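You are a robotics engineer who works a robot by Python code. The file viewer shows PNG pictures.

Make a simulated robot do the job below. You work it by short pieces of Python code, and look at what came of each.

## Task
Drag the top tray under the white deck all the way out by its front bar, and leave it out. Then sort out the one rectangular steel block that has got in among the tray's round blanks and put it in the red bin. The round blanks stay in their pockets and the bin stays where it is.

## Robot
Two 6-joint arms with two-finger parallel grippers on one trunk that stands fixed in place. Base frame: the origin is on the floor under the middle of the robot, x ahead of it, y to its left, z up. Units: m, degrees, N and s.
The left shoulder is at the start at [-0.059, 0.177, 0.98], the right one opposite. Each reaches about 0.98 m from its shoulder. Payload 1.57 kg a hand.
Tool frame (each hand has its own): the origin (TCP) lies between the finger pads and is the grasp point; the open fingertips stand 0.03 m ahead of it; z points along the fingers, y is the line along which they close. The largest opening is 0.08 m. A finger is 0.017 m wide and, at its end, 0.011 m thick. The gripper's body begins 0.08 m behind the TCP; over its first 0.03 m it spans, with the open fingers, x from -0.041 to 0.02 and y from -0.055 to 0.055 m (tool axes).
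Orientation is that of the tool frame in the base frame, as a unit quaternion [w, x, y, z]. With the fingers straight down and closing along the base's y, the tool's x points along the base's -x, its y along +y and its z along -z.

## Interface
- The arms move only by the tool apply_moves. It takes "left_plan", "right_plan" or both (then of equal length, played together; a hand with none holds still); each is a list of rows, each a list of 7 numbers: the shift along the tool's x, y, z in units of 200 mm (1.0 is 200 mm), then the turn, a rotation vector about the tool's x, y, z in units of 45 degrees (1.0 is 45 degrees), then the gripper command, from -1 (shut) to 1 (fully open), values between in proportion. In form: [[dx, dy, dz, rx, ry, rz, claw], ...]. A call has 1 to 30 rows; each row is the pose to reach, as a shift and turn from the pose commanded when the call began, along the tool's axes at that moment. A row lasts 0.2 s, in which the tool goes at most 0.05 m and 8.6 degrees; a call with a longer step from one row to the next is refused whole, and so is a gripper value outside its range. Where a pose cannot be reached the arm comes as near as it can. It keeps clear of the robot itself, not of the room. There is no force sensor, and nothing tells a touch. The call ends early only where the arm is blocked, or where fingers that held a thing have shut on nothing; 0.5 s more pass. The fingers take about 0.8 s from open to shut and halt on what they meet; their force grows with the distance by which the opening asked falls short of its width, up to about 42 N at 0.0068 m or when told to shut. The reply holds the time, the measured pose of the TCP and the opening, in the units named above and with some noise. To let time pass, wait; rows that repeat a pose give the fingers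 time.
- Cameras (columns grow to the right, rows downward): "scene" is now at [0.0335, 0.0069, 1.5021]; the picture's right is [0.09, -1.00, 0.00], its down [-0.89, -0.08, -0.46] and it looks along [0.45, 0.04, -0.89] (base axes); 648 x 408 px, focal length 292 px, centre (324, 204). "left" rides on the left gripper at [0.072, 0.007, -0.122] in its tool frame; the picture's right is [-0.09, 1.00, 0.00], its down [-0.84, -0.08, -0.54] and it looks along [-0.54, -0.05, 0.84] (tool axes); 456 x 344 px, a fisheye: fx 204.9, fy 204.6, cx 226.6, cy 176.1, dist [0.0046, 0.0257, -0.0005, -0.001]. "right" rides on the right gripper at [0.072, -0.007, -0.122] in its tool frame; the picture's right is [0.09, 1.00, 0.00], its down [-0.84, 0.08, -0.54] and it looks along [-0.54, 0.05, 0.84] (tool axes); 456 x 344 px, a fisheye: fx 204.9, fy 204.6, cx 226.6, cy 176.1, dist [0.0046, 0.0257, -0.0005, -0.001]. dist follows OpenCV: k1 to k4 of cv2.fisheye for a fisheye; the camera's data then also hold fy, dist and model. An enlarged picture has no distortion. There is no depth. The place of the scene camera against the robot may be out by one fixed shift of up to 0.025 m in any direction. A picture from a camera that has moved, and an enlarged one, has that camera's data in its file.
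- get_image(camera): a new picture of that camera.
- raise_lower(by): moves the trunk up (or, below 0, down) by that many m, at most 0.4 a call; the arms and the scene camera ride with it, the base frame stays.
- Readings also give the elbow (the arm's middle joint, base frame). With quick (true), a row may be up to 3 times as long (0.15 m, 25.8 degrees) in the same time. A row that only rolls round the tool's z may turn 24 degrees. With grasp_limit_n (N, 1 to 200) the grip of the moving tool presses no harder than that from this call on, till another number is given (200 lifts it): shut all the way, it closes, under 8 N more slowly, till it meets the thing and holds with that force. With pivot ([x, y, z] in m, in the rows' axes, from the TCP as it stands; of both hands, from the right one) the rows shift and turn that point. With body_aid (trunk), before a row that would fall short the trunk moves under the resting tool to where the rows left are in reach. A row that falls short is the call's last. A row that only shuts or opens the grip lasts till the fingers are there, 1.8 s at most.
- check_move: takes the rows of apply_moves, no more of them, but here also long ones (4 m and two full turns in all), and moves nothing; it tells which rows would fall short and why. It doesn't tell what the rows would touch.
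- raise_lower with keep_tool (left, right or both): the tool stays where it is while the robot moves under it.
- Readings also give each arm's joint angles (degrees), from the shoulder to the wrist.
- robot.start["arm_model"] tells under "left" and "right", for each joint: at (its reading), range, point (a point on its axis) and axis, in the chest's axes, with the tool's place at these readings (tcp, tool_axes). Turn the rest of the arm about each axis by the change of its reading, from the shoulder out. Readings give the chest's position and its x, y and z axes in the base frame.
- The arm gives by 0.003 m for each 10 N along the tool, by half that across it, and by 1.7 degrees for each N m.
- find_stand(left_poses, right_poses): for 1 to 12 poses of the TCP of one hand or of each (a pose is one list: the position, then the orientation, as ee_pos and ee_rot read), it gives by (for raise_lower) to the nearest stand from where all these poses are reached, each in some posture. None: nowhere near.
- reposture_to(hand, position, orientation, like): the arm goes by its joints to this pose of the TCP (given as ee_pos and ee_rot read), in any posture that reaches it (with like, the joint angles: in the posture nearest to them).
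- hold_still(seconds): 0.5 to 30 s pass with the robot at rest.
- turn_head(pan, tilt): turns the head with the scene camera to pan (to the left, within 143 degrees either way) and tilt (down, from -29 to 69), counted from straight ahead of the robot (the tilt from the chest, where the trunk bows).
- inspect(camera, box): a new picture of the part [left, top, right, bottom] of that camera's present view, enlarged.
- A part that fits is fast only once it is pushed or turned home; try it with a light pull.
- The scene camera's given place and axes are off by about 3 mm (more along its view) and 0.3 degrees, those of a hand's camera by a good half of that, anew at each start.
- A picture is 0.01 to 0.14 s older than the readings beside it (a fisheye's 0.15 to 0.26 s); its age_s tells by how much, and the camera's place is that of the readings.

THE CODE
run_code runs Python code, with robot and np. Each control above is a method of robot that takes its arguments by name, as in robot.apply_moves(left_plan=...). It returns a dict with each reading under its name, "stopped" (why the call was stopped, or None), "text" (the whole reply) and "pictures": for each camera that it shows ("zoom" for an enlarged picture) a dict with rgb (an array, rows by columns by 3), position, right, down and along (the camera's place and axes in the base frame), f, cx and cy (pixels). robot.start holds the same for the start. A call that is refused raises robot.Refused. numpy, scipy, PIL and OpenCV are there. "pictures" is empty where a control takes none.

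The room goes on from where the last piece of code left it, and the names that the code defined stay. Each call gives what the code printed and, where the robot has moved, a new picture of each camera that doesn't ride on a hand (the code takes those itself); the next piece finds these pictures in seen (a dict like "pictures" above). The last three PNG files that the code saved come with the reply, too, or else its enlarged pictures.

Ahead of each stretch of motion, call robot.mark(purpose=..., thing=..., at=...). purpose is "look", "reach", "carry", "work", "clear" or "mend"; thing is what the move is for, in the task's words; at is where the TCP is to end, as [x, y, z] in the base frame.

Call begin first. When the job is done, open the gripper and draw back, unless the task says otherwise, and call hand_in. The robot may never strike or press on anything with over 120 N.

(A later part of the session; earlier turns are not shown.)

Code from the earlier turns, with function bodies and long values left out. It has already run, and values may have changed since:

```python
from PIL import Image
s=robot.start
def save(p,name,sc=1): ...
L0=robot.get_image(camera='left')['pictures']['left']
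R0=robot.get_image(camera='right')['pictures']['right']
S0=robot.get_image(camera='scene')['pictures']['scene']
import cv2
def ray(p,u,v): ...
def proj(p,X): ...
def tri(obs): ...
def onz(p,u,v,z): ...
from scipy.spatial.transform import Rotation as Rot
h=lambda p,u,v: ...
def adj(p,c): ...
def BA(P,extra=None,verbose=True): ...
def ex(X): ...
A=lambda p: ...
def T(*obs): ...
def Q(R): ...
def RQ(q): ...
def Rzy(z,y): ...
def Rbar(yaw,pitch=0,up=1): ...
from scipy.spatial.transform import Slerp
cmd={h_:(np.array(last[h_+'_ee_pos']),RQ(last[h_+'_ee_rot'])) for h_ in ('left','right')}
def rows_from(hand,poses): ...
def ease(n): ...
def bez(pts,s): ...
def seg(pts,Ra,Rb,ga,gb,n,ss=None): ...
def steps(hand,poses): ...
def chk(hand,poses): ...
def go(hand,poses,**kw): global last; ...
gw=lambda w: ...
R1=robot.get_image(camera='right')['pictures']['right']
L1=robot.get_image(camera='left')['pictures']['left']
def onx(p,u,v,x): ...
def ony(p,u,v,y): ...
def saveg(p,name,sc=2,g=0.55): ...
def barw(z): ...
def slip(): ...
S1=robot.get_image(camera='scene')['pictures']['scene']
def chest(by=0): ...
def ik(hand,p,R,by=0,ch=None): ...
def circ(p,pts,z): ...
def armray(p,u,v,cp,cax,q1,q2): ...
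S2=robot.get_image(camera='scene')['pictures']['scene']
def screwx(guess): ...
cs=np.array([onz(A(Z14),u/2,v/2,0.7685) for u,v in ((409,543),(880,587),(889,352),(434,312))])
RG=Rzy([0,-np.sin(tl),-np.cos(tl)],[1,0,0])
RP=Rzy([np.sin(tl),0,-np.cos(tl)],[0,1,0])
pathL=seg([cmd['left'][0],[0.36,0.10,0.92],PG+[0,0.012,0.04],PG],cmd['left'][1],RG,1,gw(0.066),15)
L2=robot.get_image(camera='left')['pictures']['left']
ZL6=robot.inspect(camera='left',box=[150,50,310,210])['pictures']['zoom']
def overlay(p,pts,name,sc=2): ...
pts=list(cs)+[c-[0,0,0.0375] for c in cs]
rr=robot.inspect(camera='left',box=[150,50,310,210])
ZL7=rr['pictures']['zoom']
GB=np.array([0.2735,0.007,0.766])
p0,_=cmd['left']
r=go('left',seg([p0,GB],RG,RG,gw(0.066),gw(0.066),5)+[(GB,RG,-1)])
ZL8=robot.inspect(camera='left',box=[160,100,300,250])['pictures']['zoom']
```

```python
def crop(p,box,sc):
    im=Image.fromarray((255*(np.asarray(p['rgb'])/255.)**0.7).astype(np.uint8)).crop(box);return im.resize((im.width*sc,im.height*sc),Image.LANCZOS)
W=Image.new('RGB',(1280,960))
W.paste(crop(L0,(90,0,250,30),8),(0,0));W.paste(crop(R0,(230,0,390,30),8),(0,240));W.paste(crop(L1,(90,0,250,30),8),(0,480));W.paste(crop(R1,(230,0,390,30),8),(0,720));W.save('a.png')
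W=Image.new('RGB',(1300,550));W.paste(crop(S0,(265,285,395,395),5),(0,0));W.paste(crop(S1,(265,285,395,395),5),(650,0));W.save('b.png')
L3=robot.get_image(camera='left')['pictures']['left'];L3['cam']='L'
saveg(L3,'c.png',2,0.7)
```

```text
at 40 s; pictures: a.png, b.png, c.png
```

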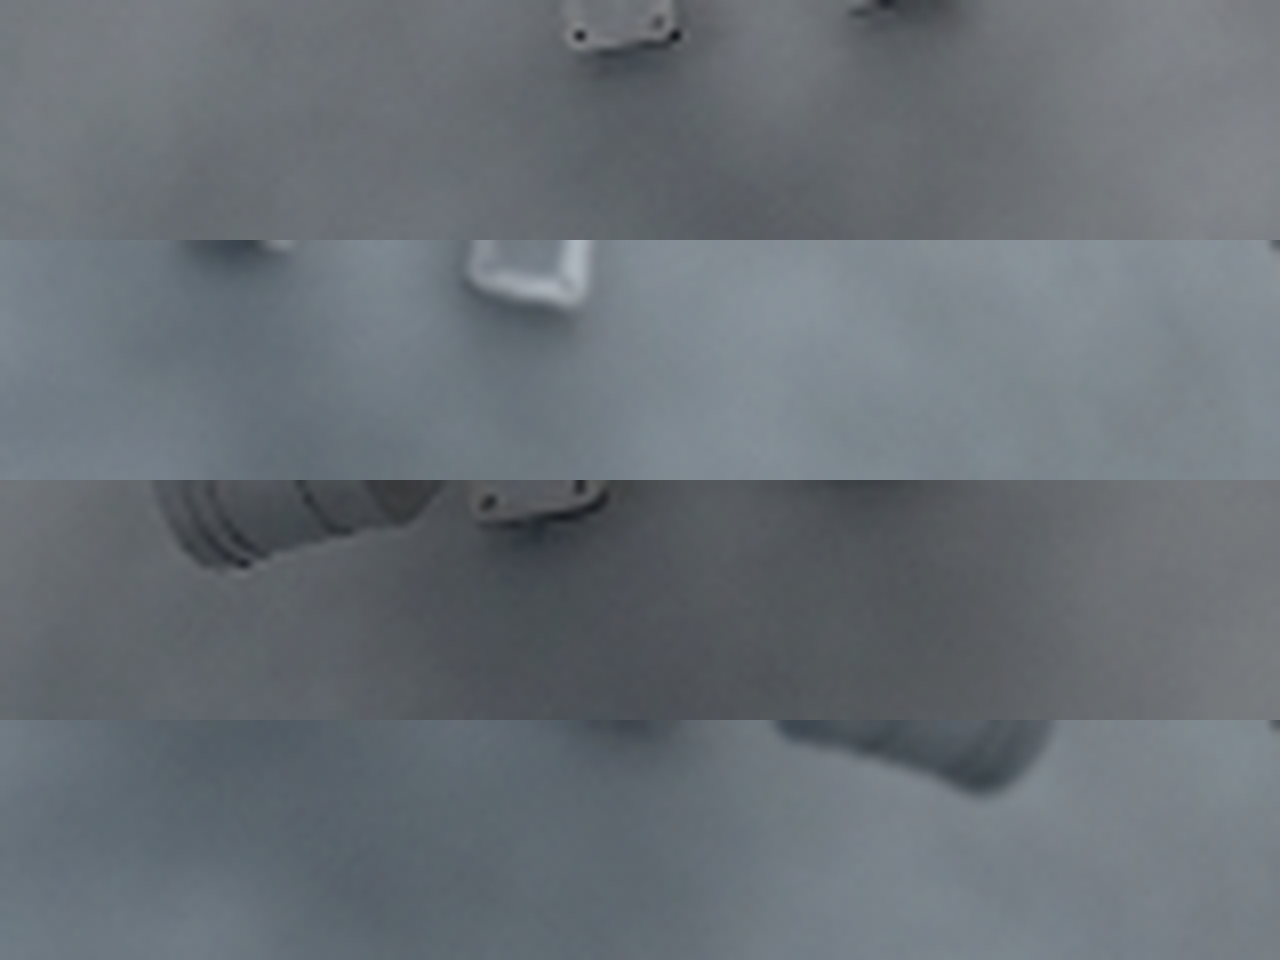

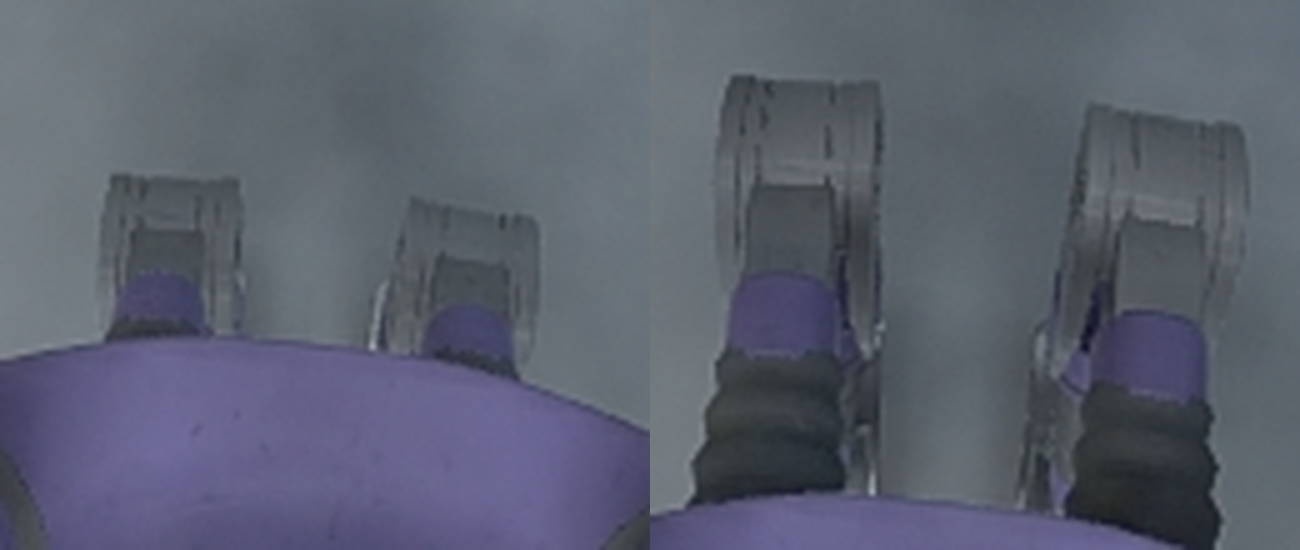

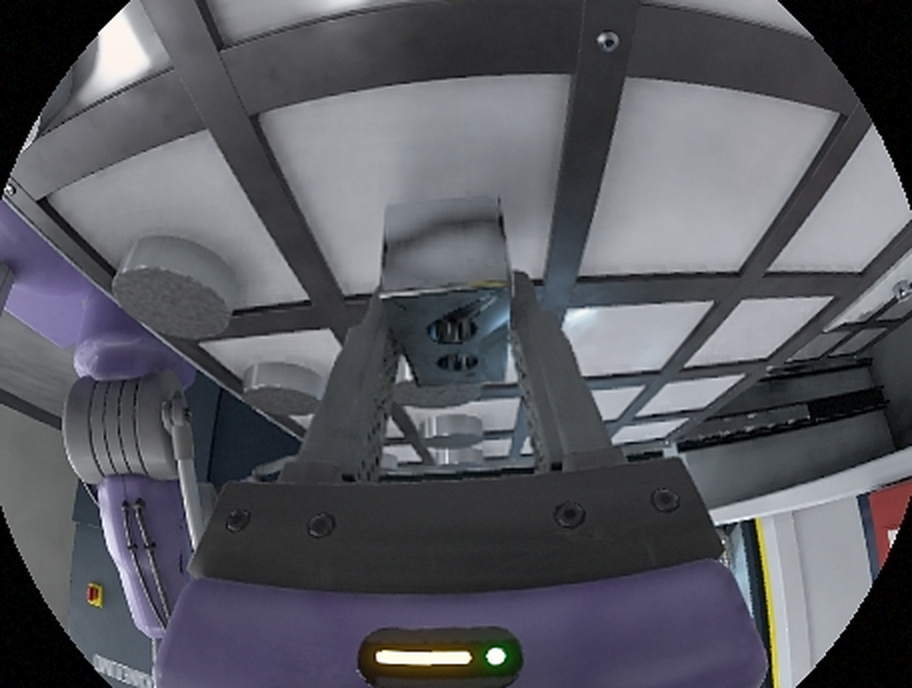

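```python
kr=tri([(A(L1),118.1,11),(A(S1),383,310.2)]);kl=tri([(A(R1),353.75,9.4),(A(S1),281,300.4)]);print(kr,kl)
print('knees at start',ony(A(S0),265+537/5,285+218/5,kr[0][1]),ony(A(S0),265+110/5,285+176/5,kl[0][1]))
for S,cp,ca,v in ((S0,s['chest position'],s['chest axes'],353),(S2,[-0.0958,0.0011,0.7837],[[0.9727,0,-0.2321],[0,1,0],[0.2321,0,0.9727]],384.5)):
    o,d=ray(A(S),322,v);cR=np.array(ca)
    print(S['along'],'in chest',cR@(o-cp),cR@d,cR@S['along'],[onz(A(S),322,v,z_)[0].round(4) for z_ in (0.5,0.6,0.7,0.75,0.8,0.9)])
ZL10=robot.inspect(camera='left',box=[0,80,130,260])['pictures']['zoom'];ZL10['cam']='L'
saveg(ZL10,'a.png',2,0.7)
Z15=robot.inspect(camera='scene',box=[150,320,480,408])['pictures']['zoom'];Z15['cam']='S'
saveg(Z15,'b.png',2,0.7)
```

```text
(array([ 0.2   , -0.1527,  0.3421]), [0.0028007233397106786, 0.0028007233397105394]) (array([0.1985, 0.1571, 0.3486]), [0.0016858398936632308, 0.001685839893663225])
knees at start [ 0.1288 -0.1527  0.355 ] [0.1285 0.1571 0.3476]
[ 0.4539  0.0424 -0.89  ] in chest [0.0411 0.0159 0.5173] [ 0.1536  0.0028 -0.9881] [ 0.5833  0.0425 -0.8111] [np.float64(0.034), np.float64(0.0338), np.float64(0.0335), np.float64(0.0334), np.float64(0.0333), np.float64(0.0331)]
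[ 0.4541  0.0419 -0.89  ] in chest [0.0412 0.0162 0.5229] [ 0.1548 -0.0058 -0.9879] [ 0.6483  0.0419 -0.7603] [np.float64(0.0038), np.float64(0.0117), np.float64(0.0196), np.float64(0.0236), np.float64(0.0275), np.float64(0.0354)]
at 40 s; pictures: a.png, b.png
```

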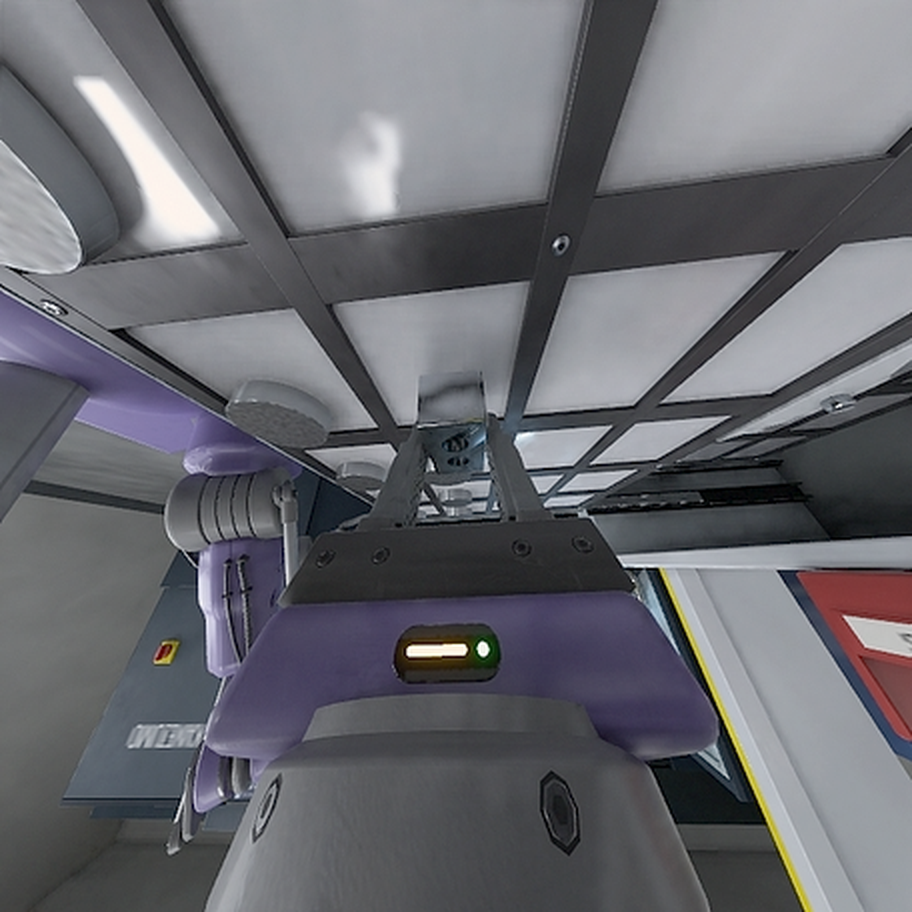

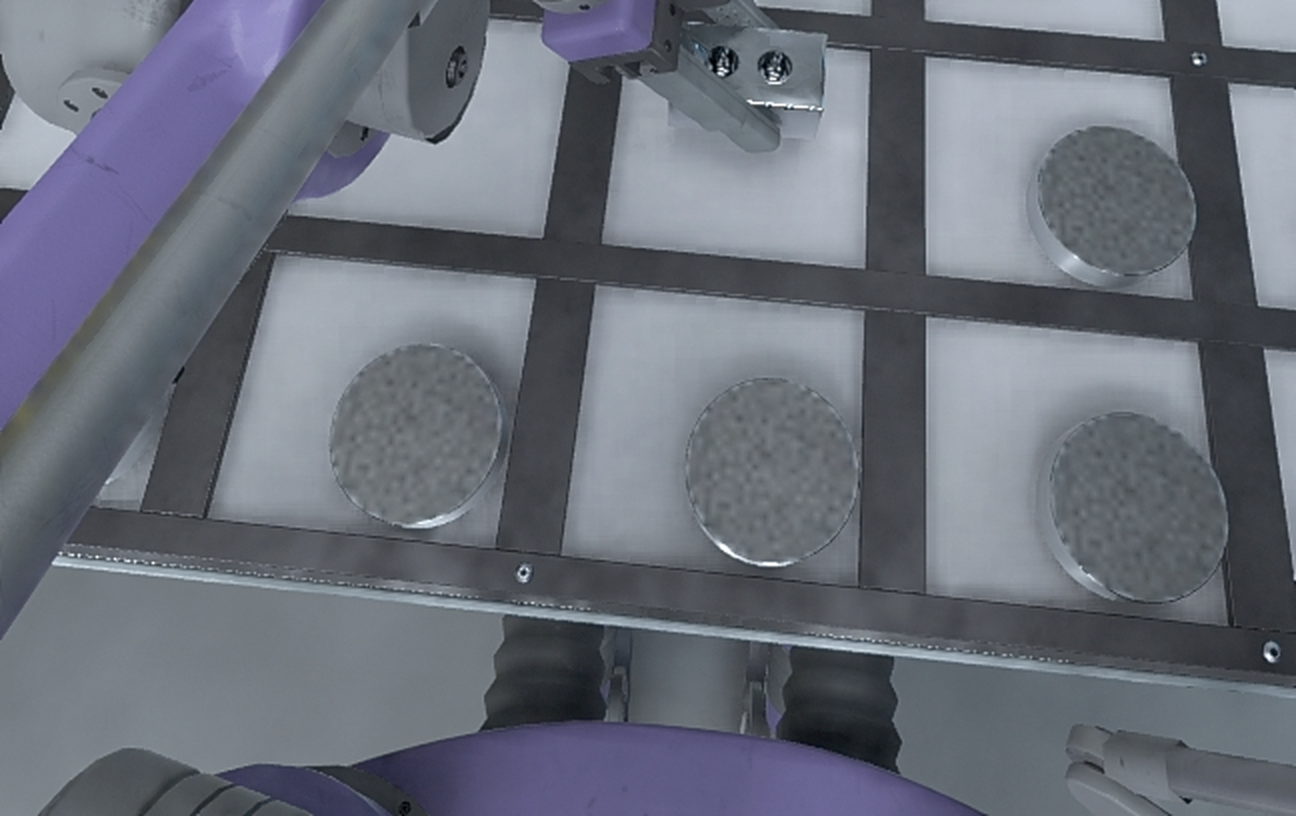

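```python
print([ik('left',p,RP,0.205).tolist() for p in ([0.60,-0.099,1.03],[0.68,-0.099,1.02],[0.705,-0.099,0.995],[0.72,-0.099,0.935])])
robot.mark(purpose='carry',thing='rectangular steel block',at=[0.72,-0.099,0.936])
r=robot.raise_lower(by=0.205);last=r;print(r['stopped'],r['text'])
for h_ in ('left','right'): cmd[h_]=(np.array(r[h_+'_ee_pos']),RQ(r[h_+'_ee_rot']))
S3=robot.get_image(camera='scene')['pictures']['scene'];S3['cam']='S'
overlay(S3,[[0.343,0.0835,0.7385],[0.343,-0.23,0.7385],[0.343,-0.542,0.7385],[0.071,-0.2305,0.7385],[0.6457,-0.1728,1.0227],[0.6465,-0.0249,1.0224]],'a.png')
```

```text
[[-28.6, 27.7, 87.9, 56.8], [-25.2, 44.2, 77.0, 55.6], [-24.1, 51.2, 75.0, 55.3], [-23.3, 55.1, 82.1, 55.1]]
None clock: 43.5
left_ee_pos: [0.2834, 0.0086, 1.0101]
left_ee_rot: [0.185, 0.683, 0.683, -0.183]
left_width: 0.0373
left_joint angles: [-10.9, -16.6, 0.0, 101.8, 28.7, 77.3, -84.7]
left_elbow: [-0.103, 0.1978, 1.3257]
right_ee_pos: [-0.0302, -0.5701, 0.9636]
right_ee_rot: [0.421, 0.627, 0.544, 0.366]
right_width: 0.0799
right_joint angles: [116.4, 25.7, 0.0, 149.7, 75.4, 108.2, -3.4]
right_elbow: [-0.0786, -0.3103, 1.3027]
trunk travel left (down, up): [-0.268, 0.059]
chest position: [-0.0872, 0.0008, 0.9891]
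chest axes: [[0.9891, 0.0, -0.147], [0.0, 1.0, -0.0001], [0.147, 0.0001, 0.9891]]
head pan, tilt: [5.3, 62.9]
at 44 s; pictures: scene, a.png
```

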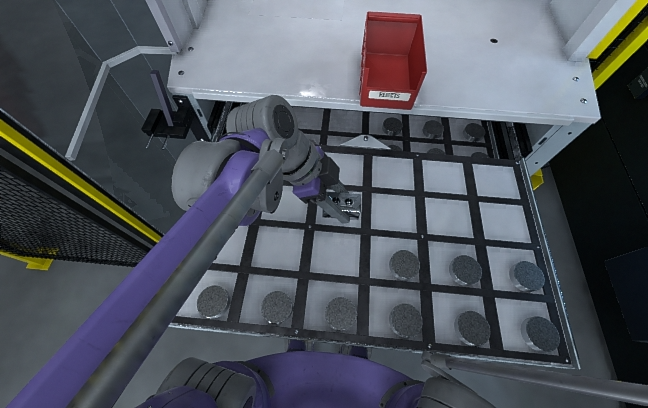

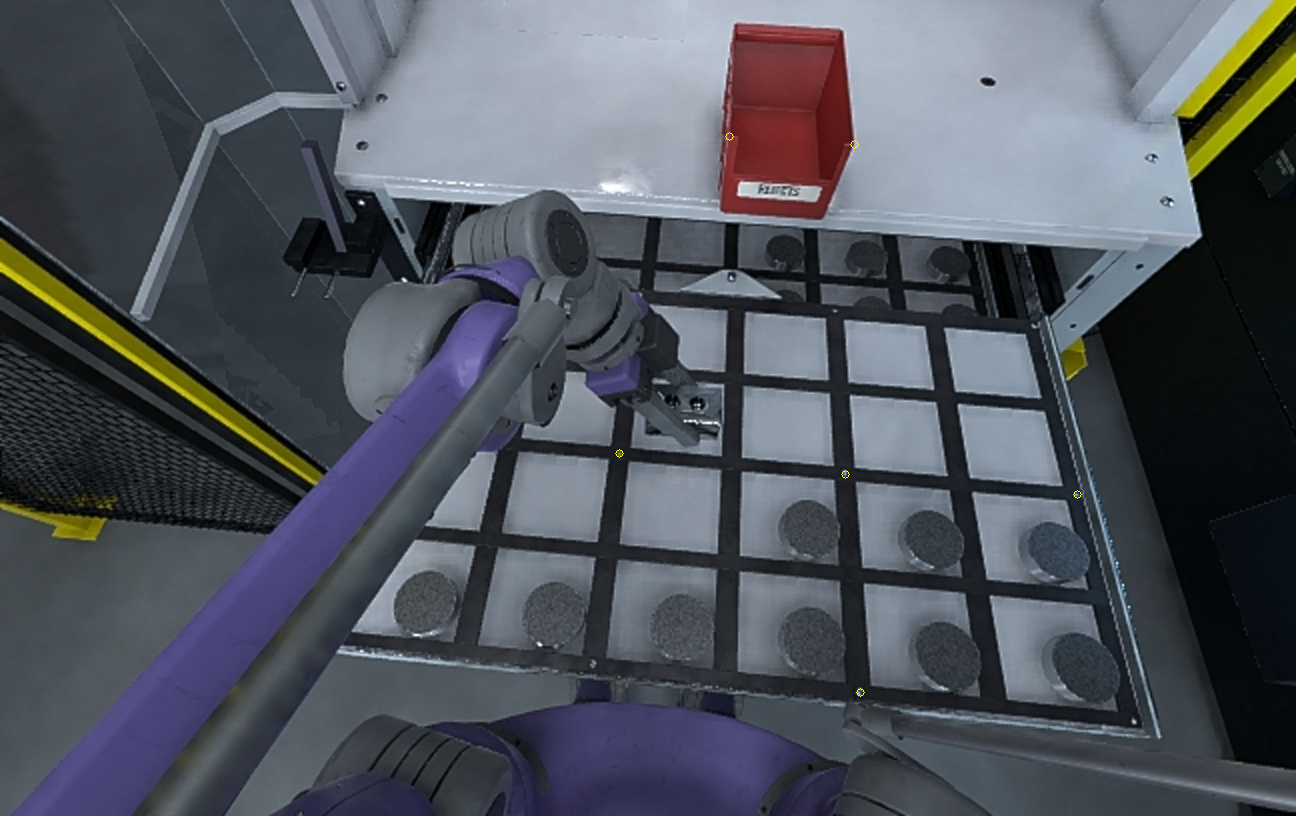

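```python
p0,Rl=cmd['left']
OV=np.array([0.695,-0.099,1.018])
n=17;ss=ease(n);sl=Slerp([0,1],Rot.from_matrix([Rl,RP]))
rs=np.r_[ease(14),np.ones(3)]
pathC=[(bez([p0,[0.42,-0.09,1.04],[0.58,-0.099,1.055],OV],s_),sl(min(1,q)).as_matrix(),-1) for s_,q in zip(ss,rs)]
PL=np.array([0.73,-0.099,0.935])
t=chk('left',pathC+[(p,RP,-1) for p in ([0.715,-0.099,0.995],[0.728,-0.099,0.96],PL)]);print(steps('left',pathC),t);assert t.startswith('every')
print([p.round(3).tolist() for p,R,g in pathC[-6:]])
robot.mark(purpose='carry',thing='rectangular steel block',at=PL.tolist())
go('left',pathC)
L4=robot.get_image(camera='left')['pictures']['left'];L4['cam']='L'
binpts=[[0.6457,-0.1728,1.0227],[0.6465,-0.0249,1.0224],[0.6449,-0.0369,0.9686],[0.6417,-0.0458,0.9365],[0.642,-0.1515,0.9362],[0.874,-0.0394,0.9],[0.874,-0.168,0.9]]
overlay(L4,binpts,'a.png')
ZL11=robot.inspect(camera='left',box=[160,100,300,250])['pictures']['zoom'];ZL11['cam']='L';save(ZL11,'b.png',2)
Z16=robot.inspect(camera='scene',box=[310,0,470,120])['pictures']['zoom'];Z16['cam']='S';save(Z16,'c.png',2)
```

```text
(np.float64(0.03258961381815989), np.float64(7.99920591073889)) every row is in reach
[[0.601, -0.096, 1.037], [0.626, -0.098, 1.034], [0.648, -0.098, 1.03], [0.667, -0.099, 1.026], [0.683, -0.099, 1.022], [0.695, -0.099, 1.018]]
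stopped None
clock: 47.5
left_ee_pos: [0.6965, -0.1017, 1.0159]
left_ee_rot: [0.256, 0.001, 0.967, 0.002]
left_width: 0.0373
left_joint angles: [-24.7, 50.1, 0.0, 72.5, -18.3, 56.0, 30.2]
left_elbow: [0.2127, 0.0638, 1.1699]
right_ee_pos: [-0.0292, -0.5714, 0.9631]
right_ee_rot: [0.421, 0.627, 0.544, 0.366]
right_width: 0.0799
right_joint angles: [116.4, 25.7, 0.0, 149.8, 75.4, 108.3, -3.4]
right_elbow: [-0.0786, -0.3103, 1.3027]
left joints allow a turn about the tool's z of: [200.0, -140.0]
trunk travel left (down, up): [-0.268, 0.059]
chest position: [-0.0862, 0.0001, 0.9888]
chest axes: [[0.989, 0.0, -0.1481], [0.0, 1.0, 0.0001], [0.1481, -0.0001, 0.989]]
head pan, tilt: [5.3, 62.9]
err [ 0.0015 -0.0027 -0.0021] [ 0.251   0.3438 -0.0514]
at 47 s; pictures: scene, a.png, b.png, c.png
```

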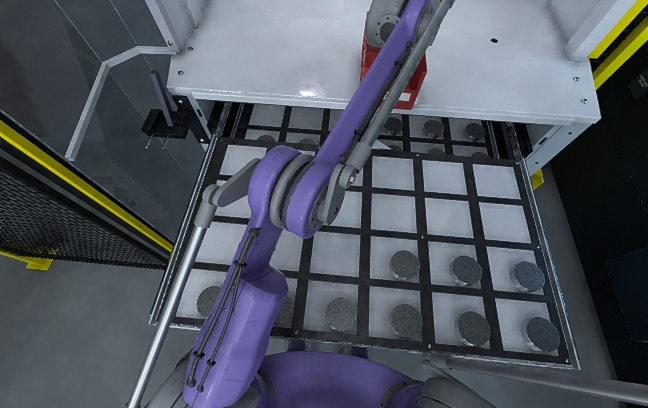

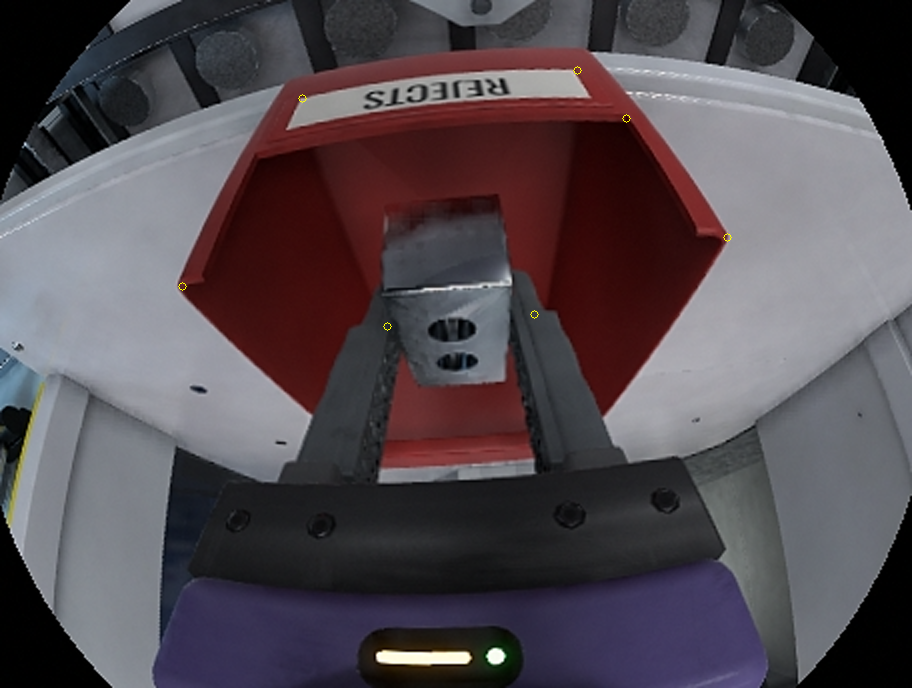

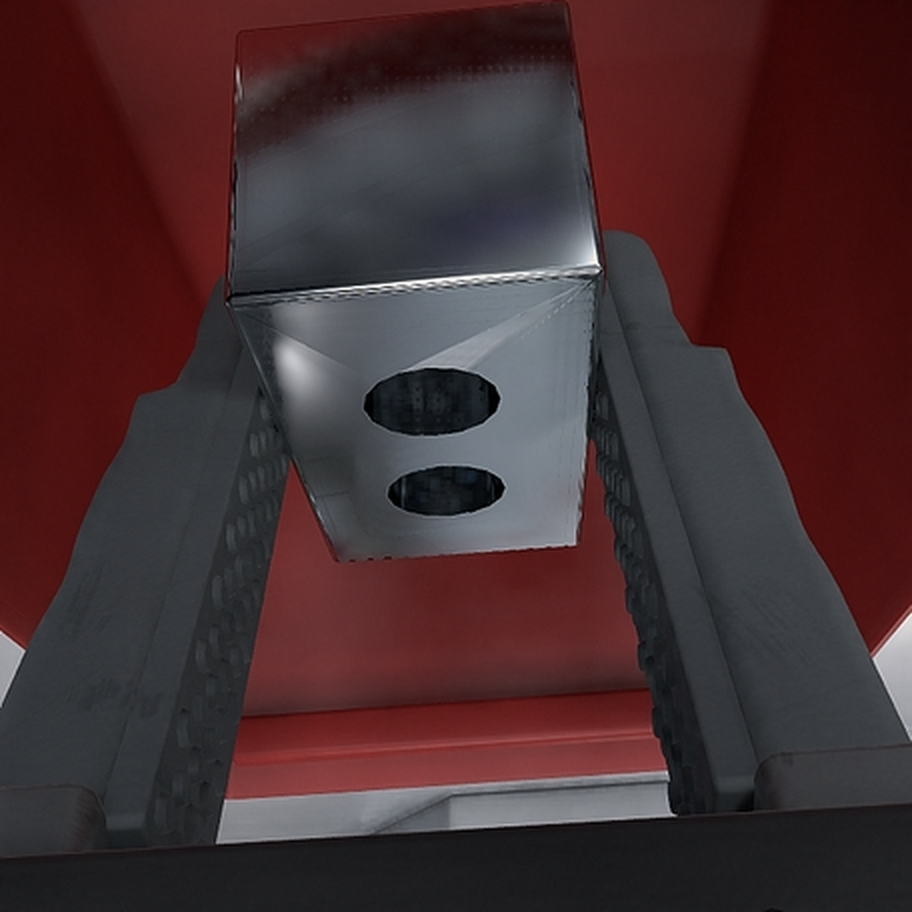

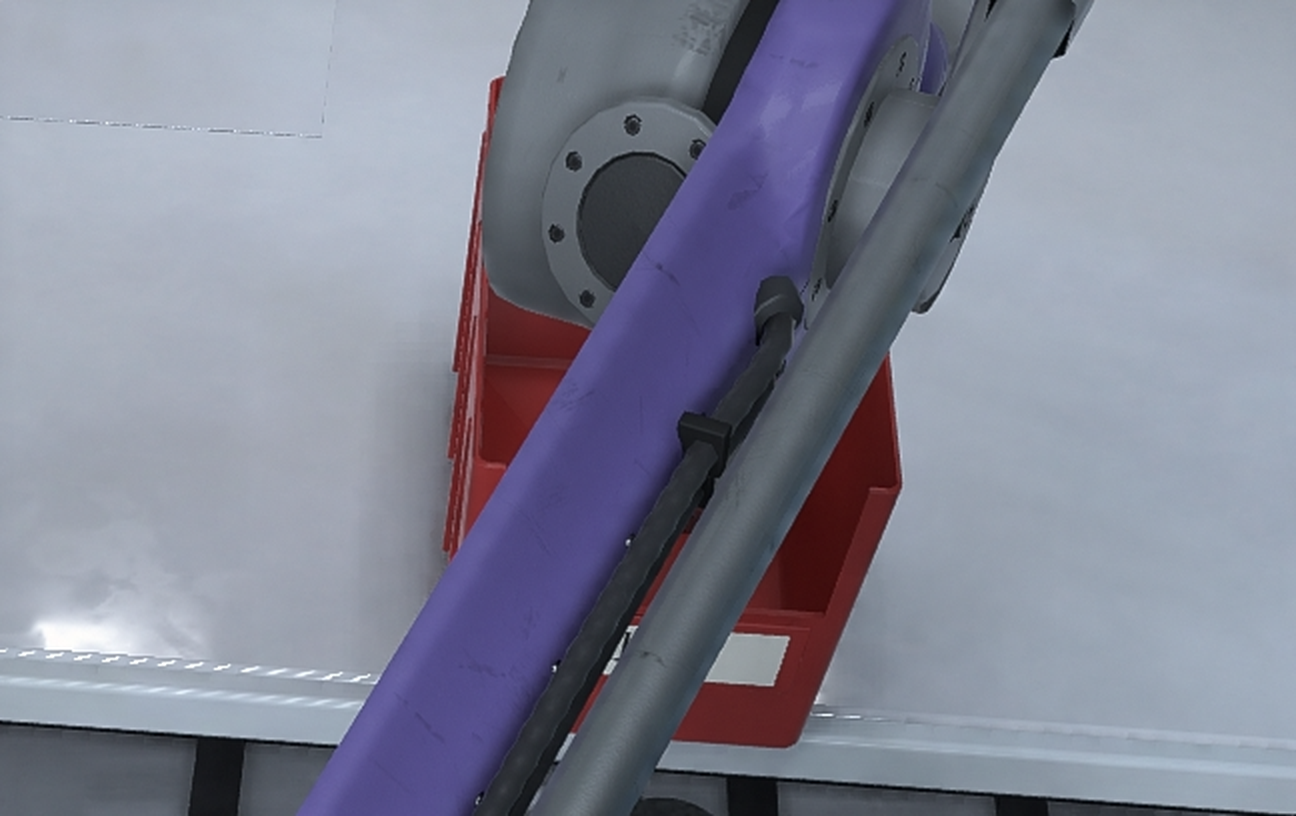

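```python
p0,_=cmd['left'];PL=np.array([0.73,-0.098,0.9355])
t_=np.arange(1,8)/7;ss=1-(1-t_)**1.6
pathD=seg([p0,[0.728,-0.098,0.995],PL],RP,RP,-1,-1,7,ss)
t=chk('left',pathD);print(steps('left',pathD),t);assert t.startswith('every')
robot.mark(purpose='carry',thing='rectangular steel block',at=PL.tolist())
go('left',pathD)
L5=robot.get_image(camera='left')['pictures']['left'];L5['cam']='L'
overlay(L5,binpts,'a.png')
ZL12=robot.inspect(camera='left',box=[160,100,300,250])['pictures']['zoom'];ZL12['cam']='L';save(ZL12,'b.png',2)
ZL13=robot.inspect(camera='left',box=[120,40,330,210])['pictures']['zoom'];ZL13['cam']='L';saveg(ZL13,'c.png',2,0.7)
```

```text
(np.float64(0.017519477576216178), np.float64(6.361109362927035e-15)) every row is in reach
stopped None
clock: 49.2
left_ee_pos: [0.7305, -0.1, 0.9373]
left_ee_rot: [0.261, 0.003, 0.965, 0.0]
left_width: 0.0373
left_joint angles: [-23.1, 59.5, 0.0, 78.0, -17.5, 54.9, 28.5]
left_elbow: [0.2366, 0.0605, 1.1165]
right_ee_pos: [-0.0301, -0.5701, 0.9638]
right_ee_rot: [0.421, 0.627, 0.544, 0.366]
right_width: 0.0799
right_joint angles: [116.4, 25.8, 0.0, 149.9, 75.4, 108.3, -3.4]
right_elbow: [-0.0786, -0.3103, 1.3027]
left joints allow a turn about the tool's z of: [200.0, -140.0]
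trunk travel left (down, up): [-0.268, 0.059]
chest position: [-0.0872, 0.0012, 0.9891]
chest axes: [[0.9891, 0.0, -0.147], [0.0, 1.0, -0.0001], [0.147, 0.0001, 0.9891]]
head pan, tilt: [5.3, 62.9]
err [ 0.0005 -0.002   0.0018] [ 0.089  -0.2689 -0.3322]
at 49 s; pictures: scene, a.png, b.png, c.png
```

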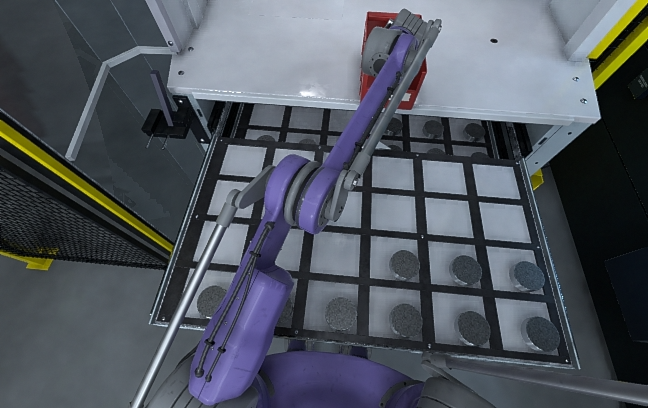

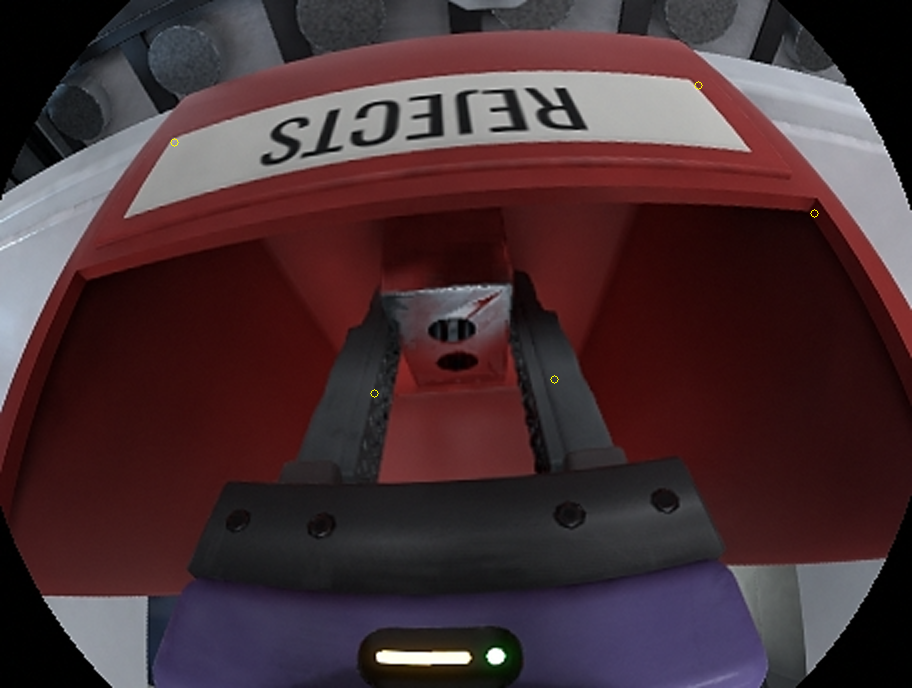

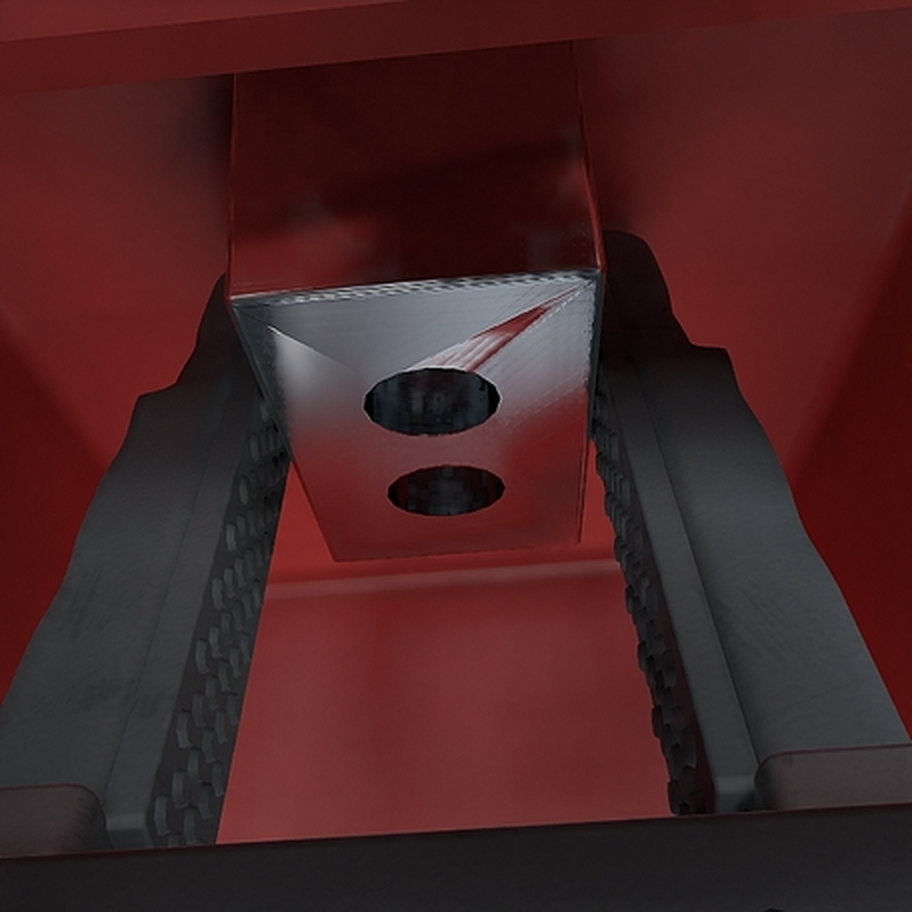

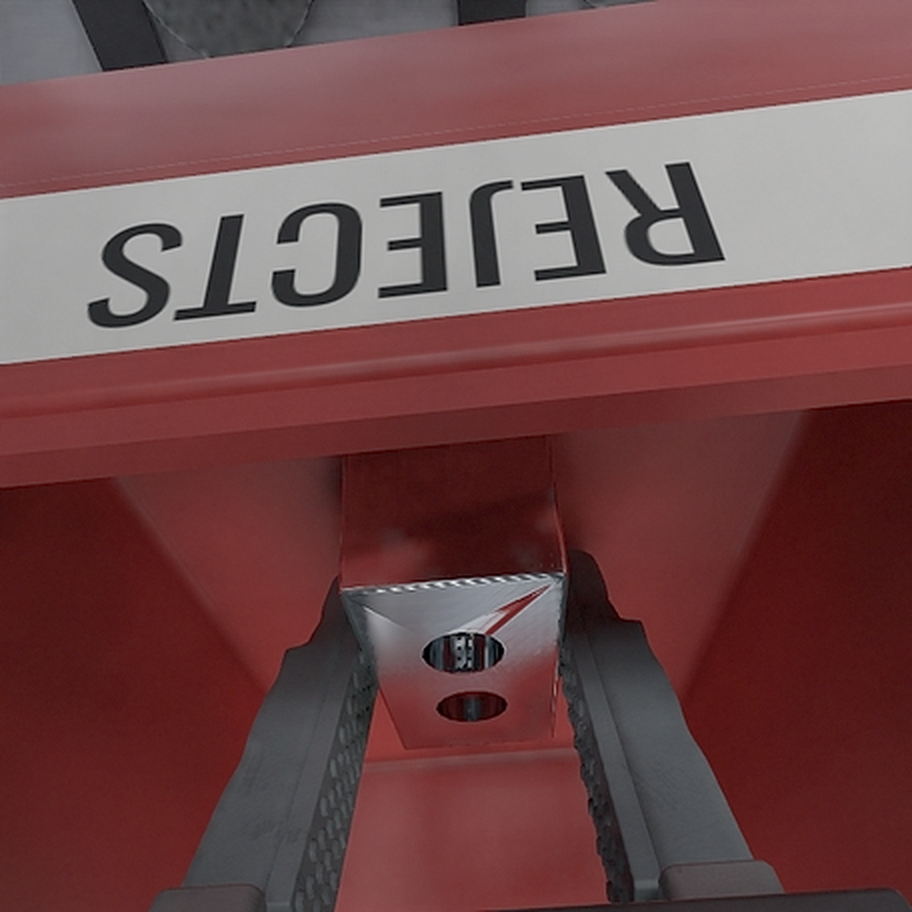

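```python
p0,_=cmd['left'];END=np.array([0.53,0.03,1.11])
ss=ease(11)
pathE=[(p0,RP,gw(0.058))]+[(bez([p0,[0.705,-0.098,1.05],[0.63,-0.10,1.12],END],s_),RP,gw(0.058)+(1-gw(0.058))*np.clip((s_-0.4)/0.4,0,1)) for s_ in ss]
print([p.round(3).tolist() for p,R,g in pathE])
t=chk('left',pathE);print(steps('left',pathE),t);assert t.startswith('every')
robot.mark(purpose='clear',thing='rectangular steel block in the red bin',at=END.tolist())
go('left',pathE)
S4=robot.get_image(camera='scene')['pictures']['scene'];S4['cam']='S'
overlay(S4,[[0.343,0.0835,0.7385],[0.343,-0.23,0.7385],[0.343,-0.542,0.7385],[0.071,-0.2305,0.7385]]+binpts[:2]+[[0.8756,-0.0255,1.0225],[0.8761,-0.1733,1.0225]],'a.png')
Z17=robot.inspect(camera='scene',box=[320,0,470,120])['pictures']['zoom'];save(Z17,'b.png',2)
save(robot.get_image(camera='left')['pictures']['left'],'c.png',2)
```

```text
[[0.73, -0.098, 0.936], [0.725, -0.098, 0.955], [0.717, -0.098, 0.979], [0.705, -0.097, 1.006], [0.689, -0.094, 1.034], [0.669, -0.088, 1.058], [0.646, -0.077, 1.079], [0.62, -0.061, 1.095], [0.594, -0.04, 1.105], [0.569, -0.016, 1.11], [0.547, 0.009, 1.111], [0.53, 0.03, 1.11]]
(np.float64(0.03529836146664857), np.float64(0.0)) every row is in reach
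stopped None
clock: 52.5
left_ee_pos: [0.5331, 0.0283, 1.11]
left_ee_rot: [0.259, 0.002, 0.966, -0.001]
left_width: 0.0788
left_joint angles: [-19.1, 6.5, 0.0, 82.2, -14.3, 53.9, 23.5]
left_elbow: [0.0309, 0.1645, 1.3169]
right_ee_pos: [-0.0296, -0.5702, 0.9639]
right_ee_rot: [0.421, 0.627, 0.544, 0.366]
right_width: 0.0799
right_joint angles: [116.4, 25.7, 0.0, 149.8, 75.5, 108.3, -3.4]
right_elbow: [-0.0786, -0.3103, 1.3027]
left joints allow a turn about the tool's z of: [190.0, -140.0]
trunk travel left (down, up): [-0.268, 0.059]
chest position: [-0.0868, 0.0011, 0.989]
chest axes: [[0.989, 0.0, -0.1477], [0.0, 1.0, 0.0], [0.1477, 0.0, 0.989]]
head pan, tilt: [5.3, 62.9]
err [ 0.0031 -0.0017  0.    ] [-0.0514 -0.0178 -0.251 ]
at 52 s; pictures: scene, a.png, b.png, c.png
```

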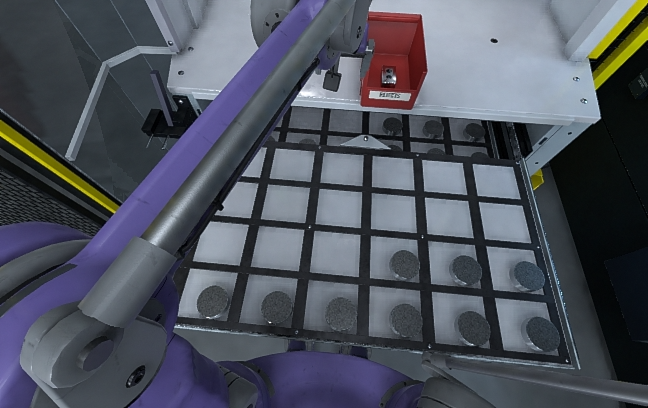

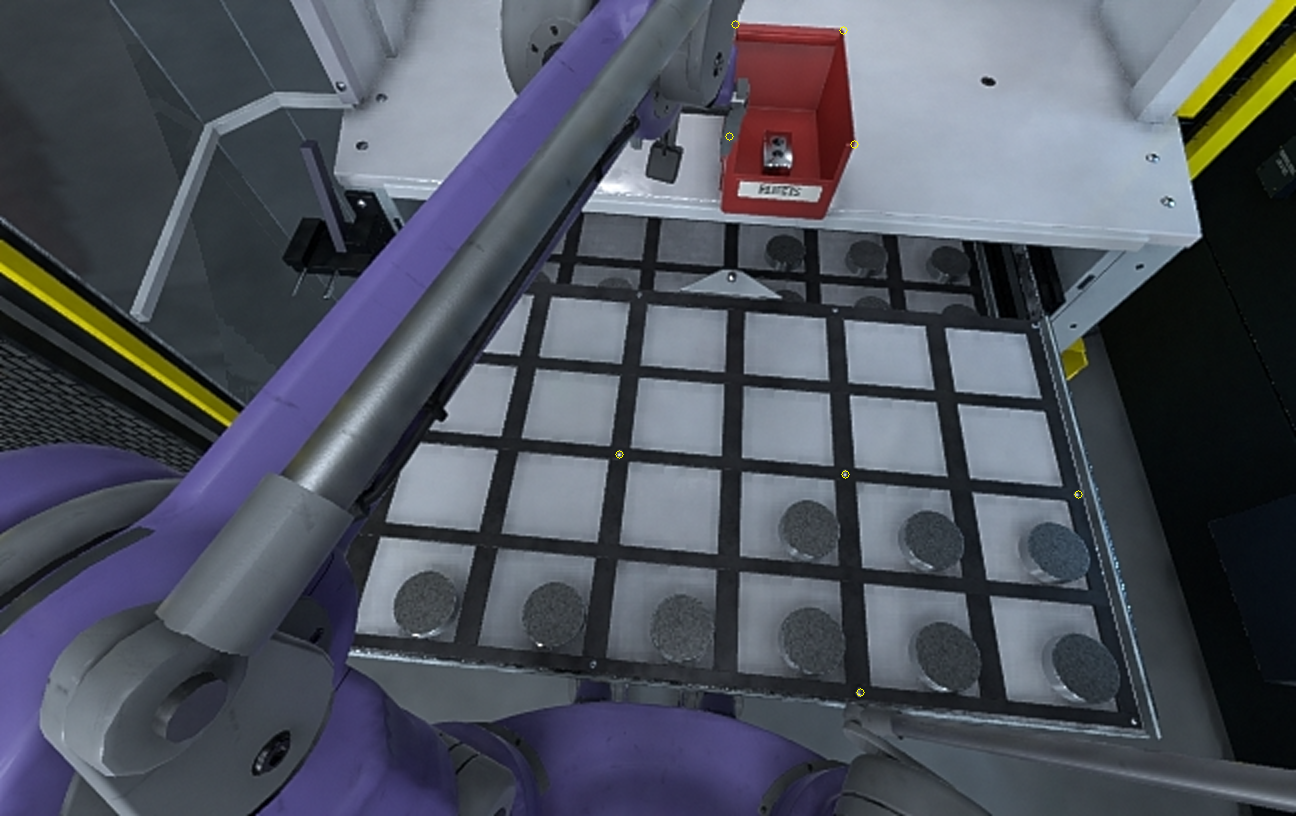

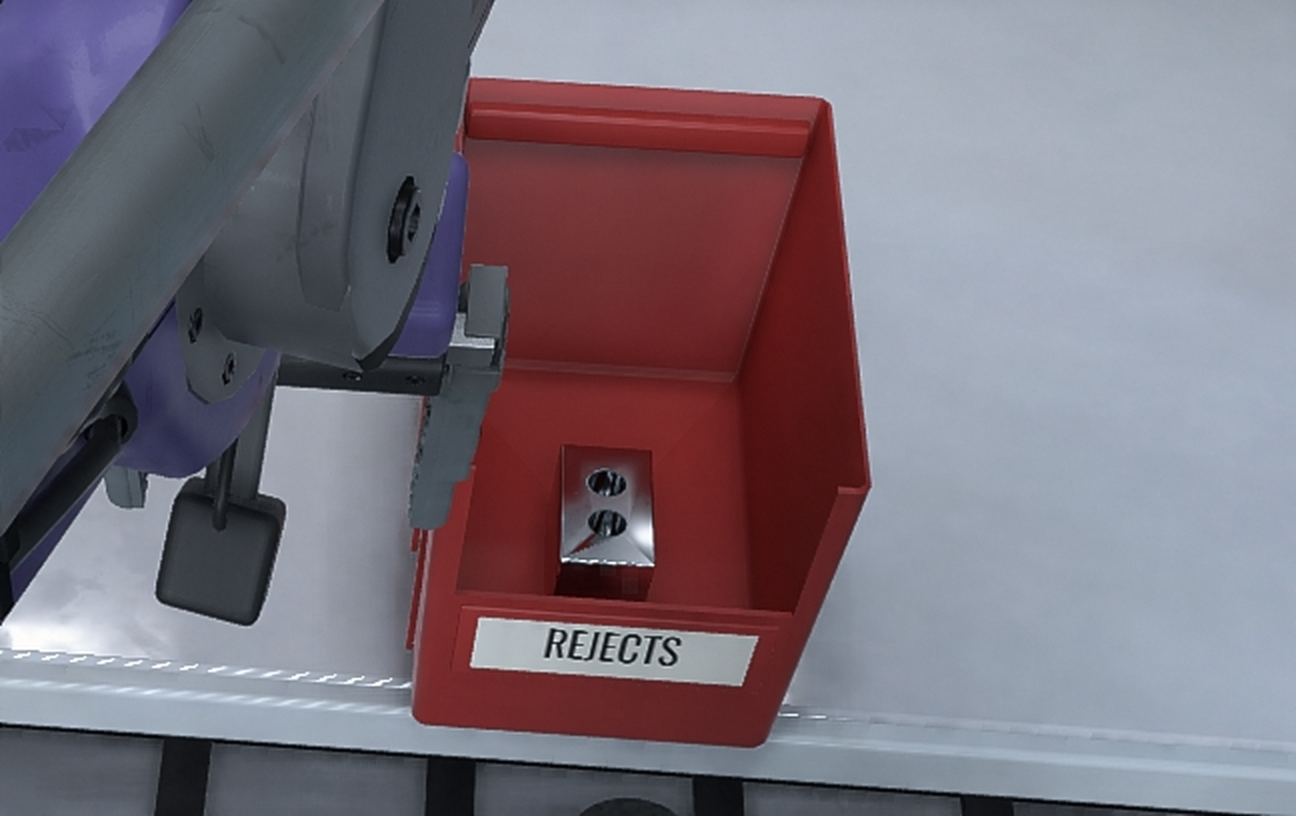

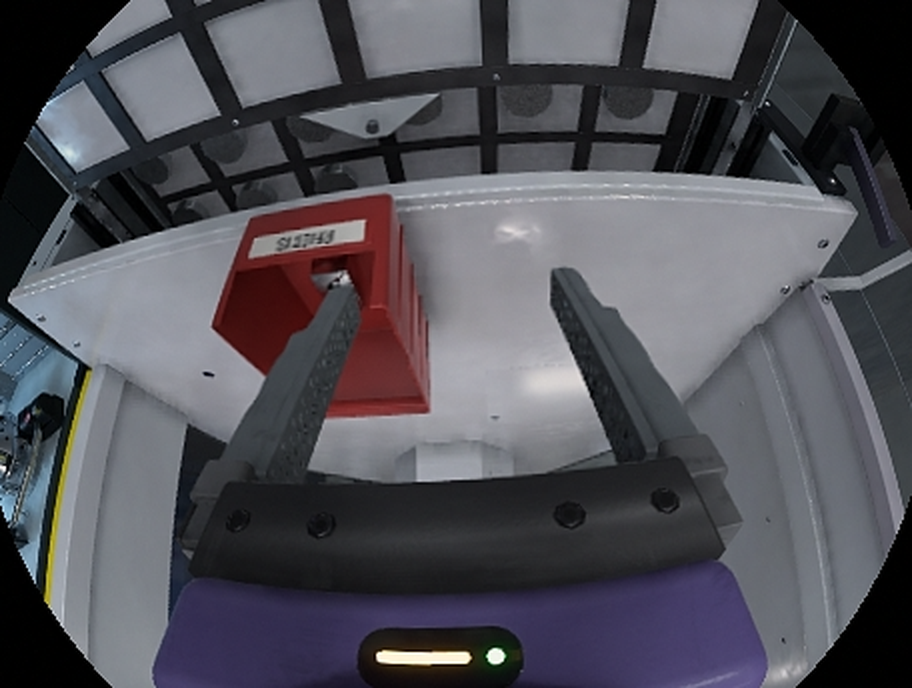

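Request:
hand_in()

```text
Handed in.
```

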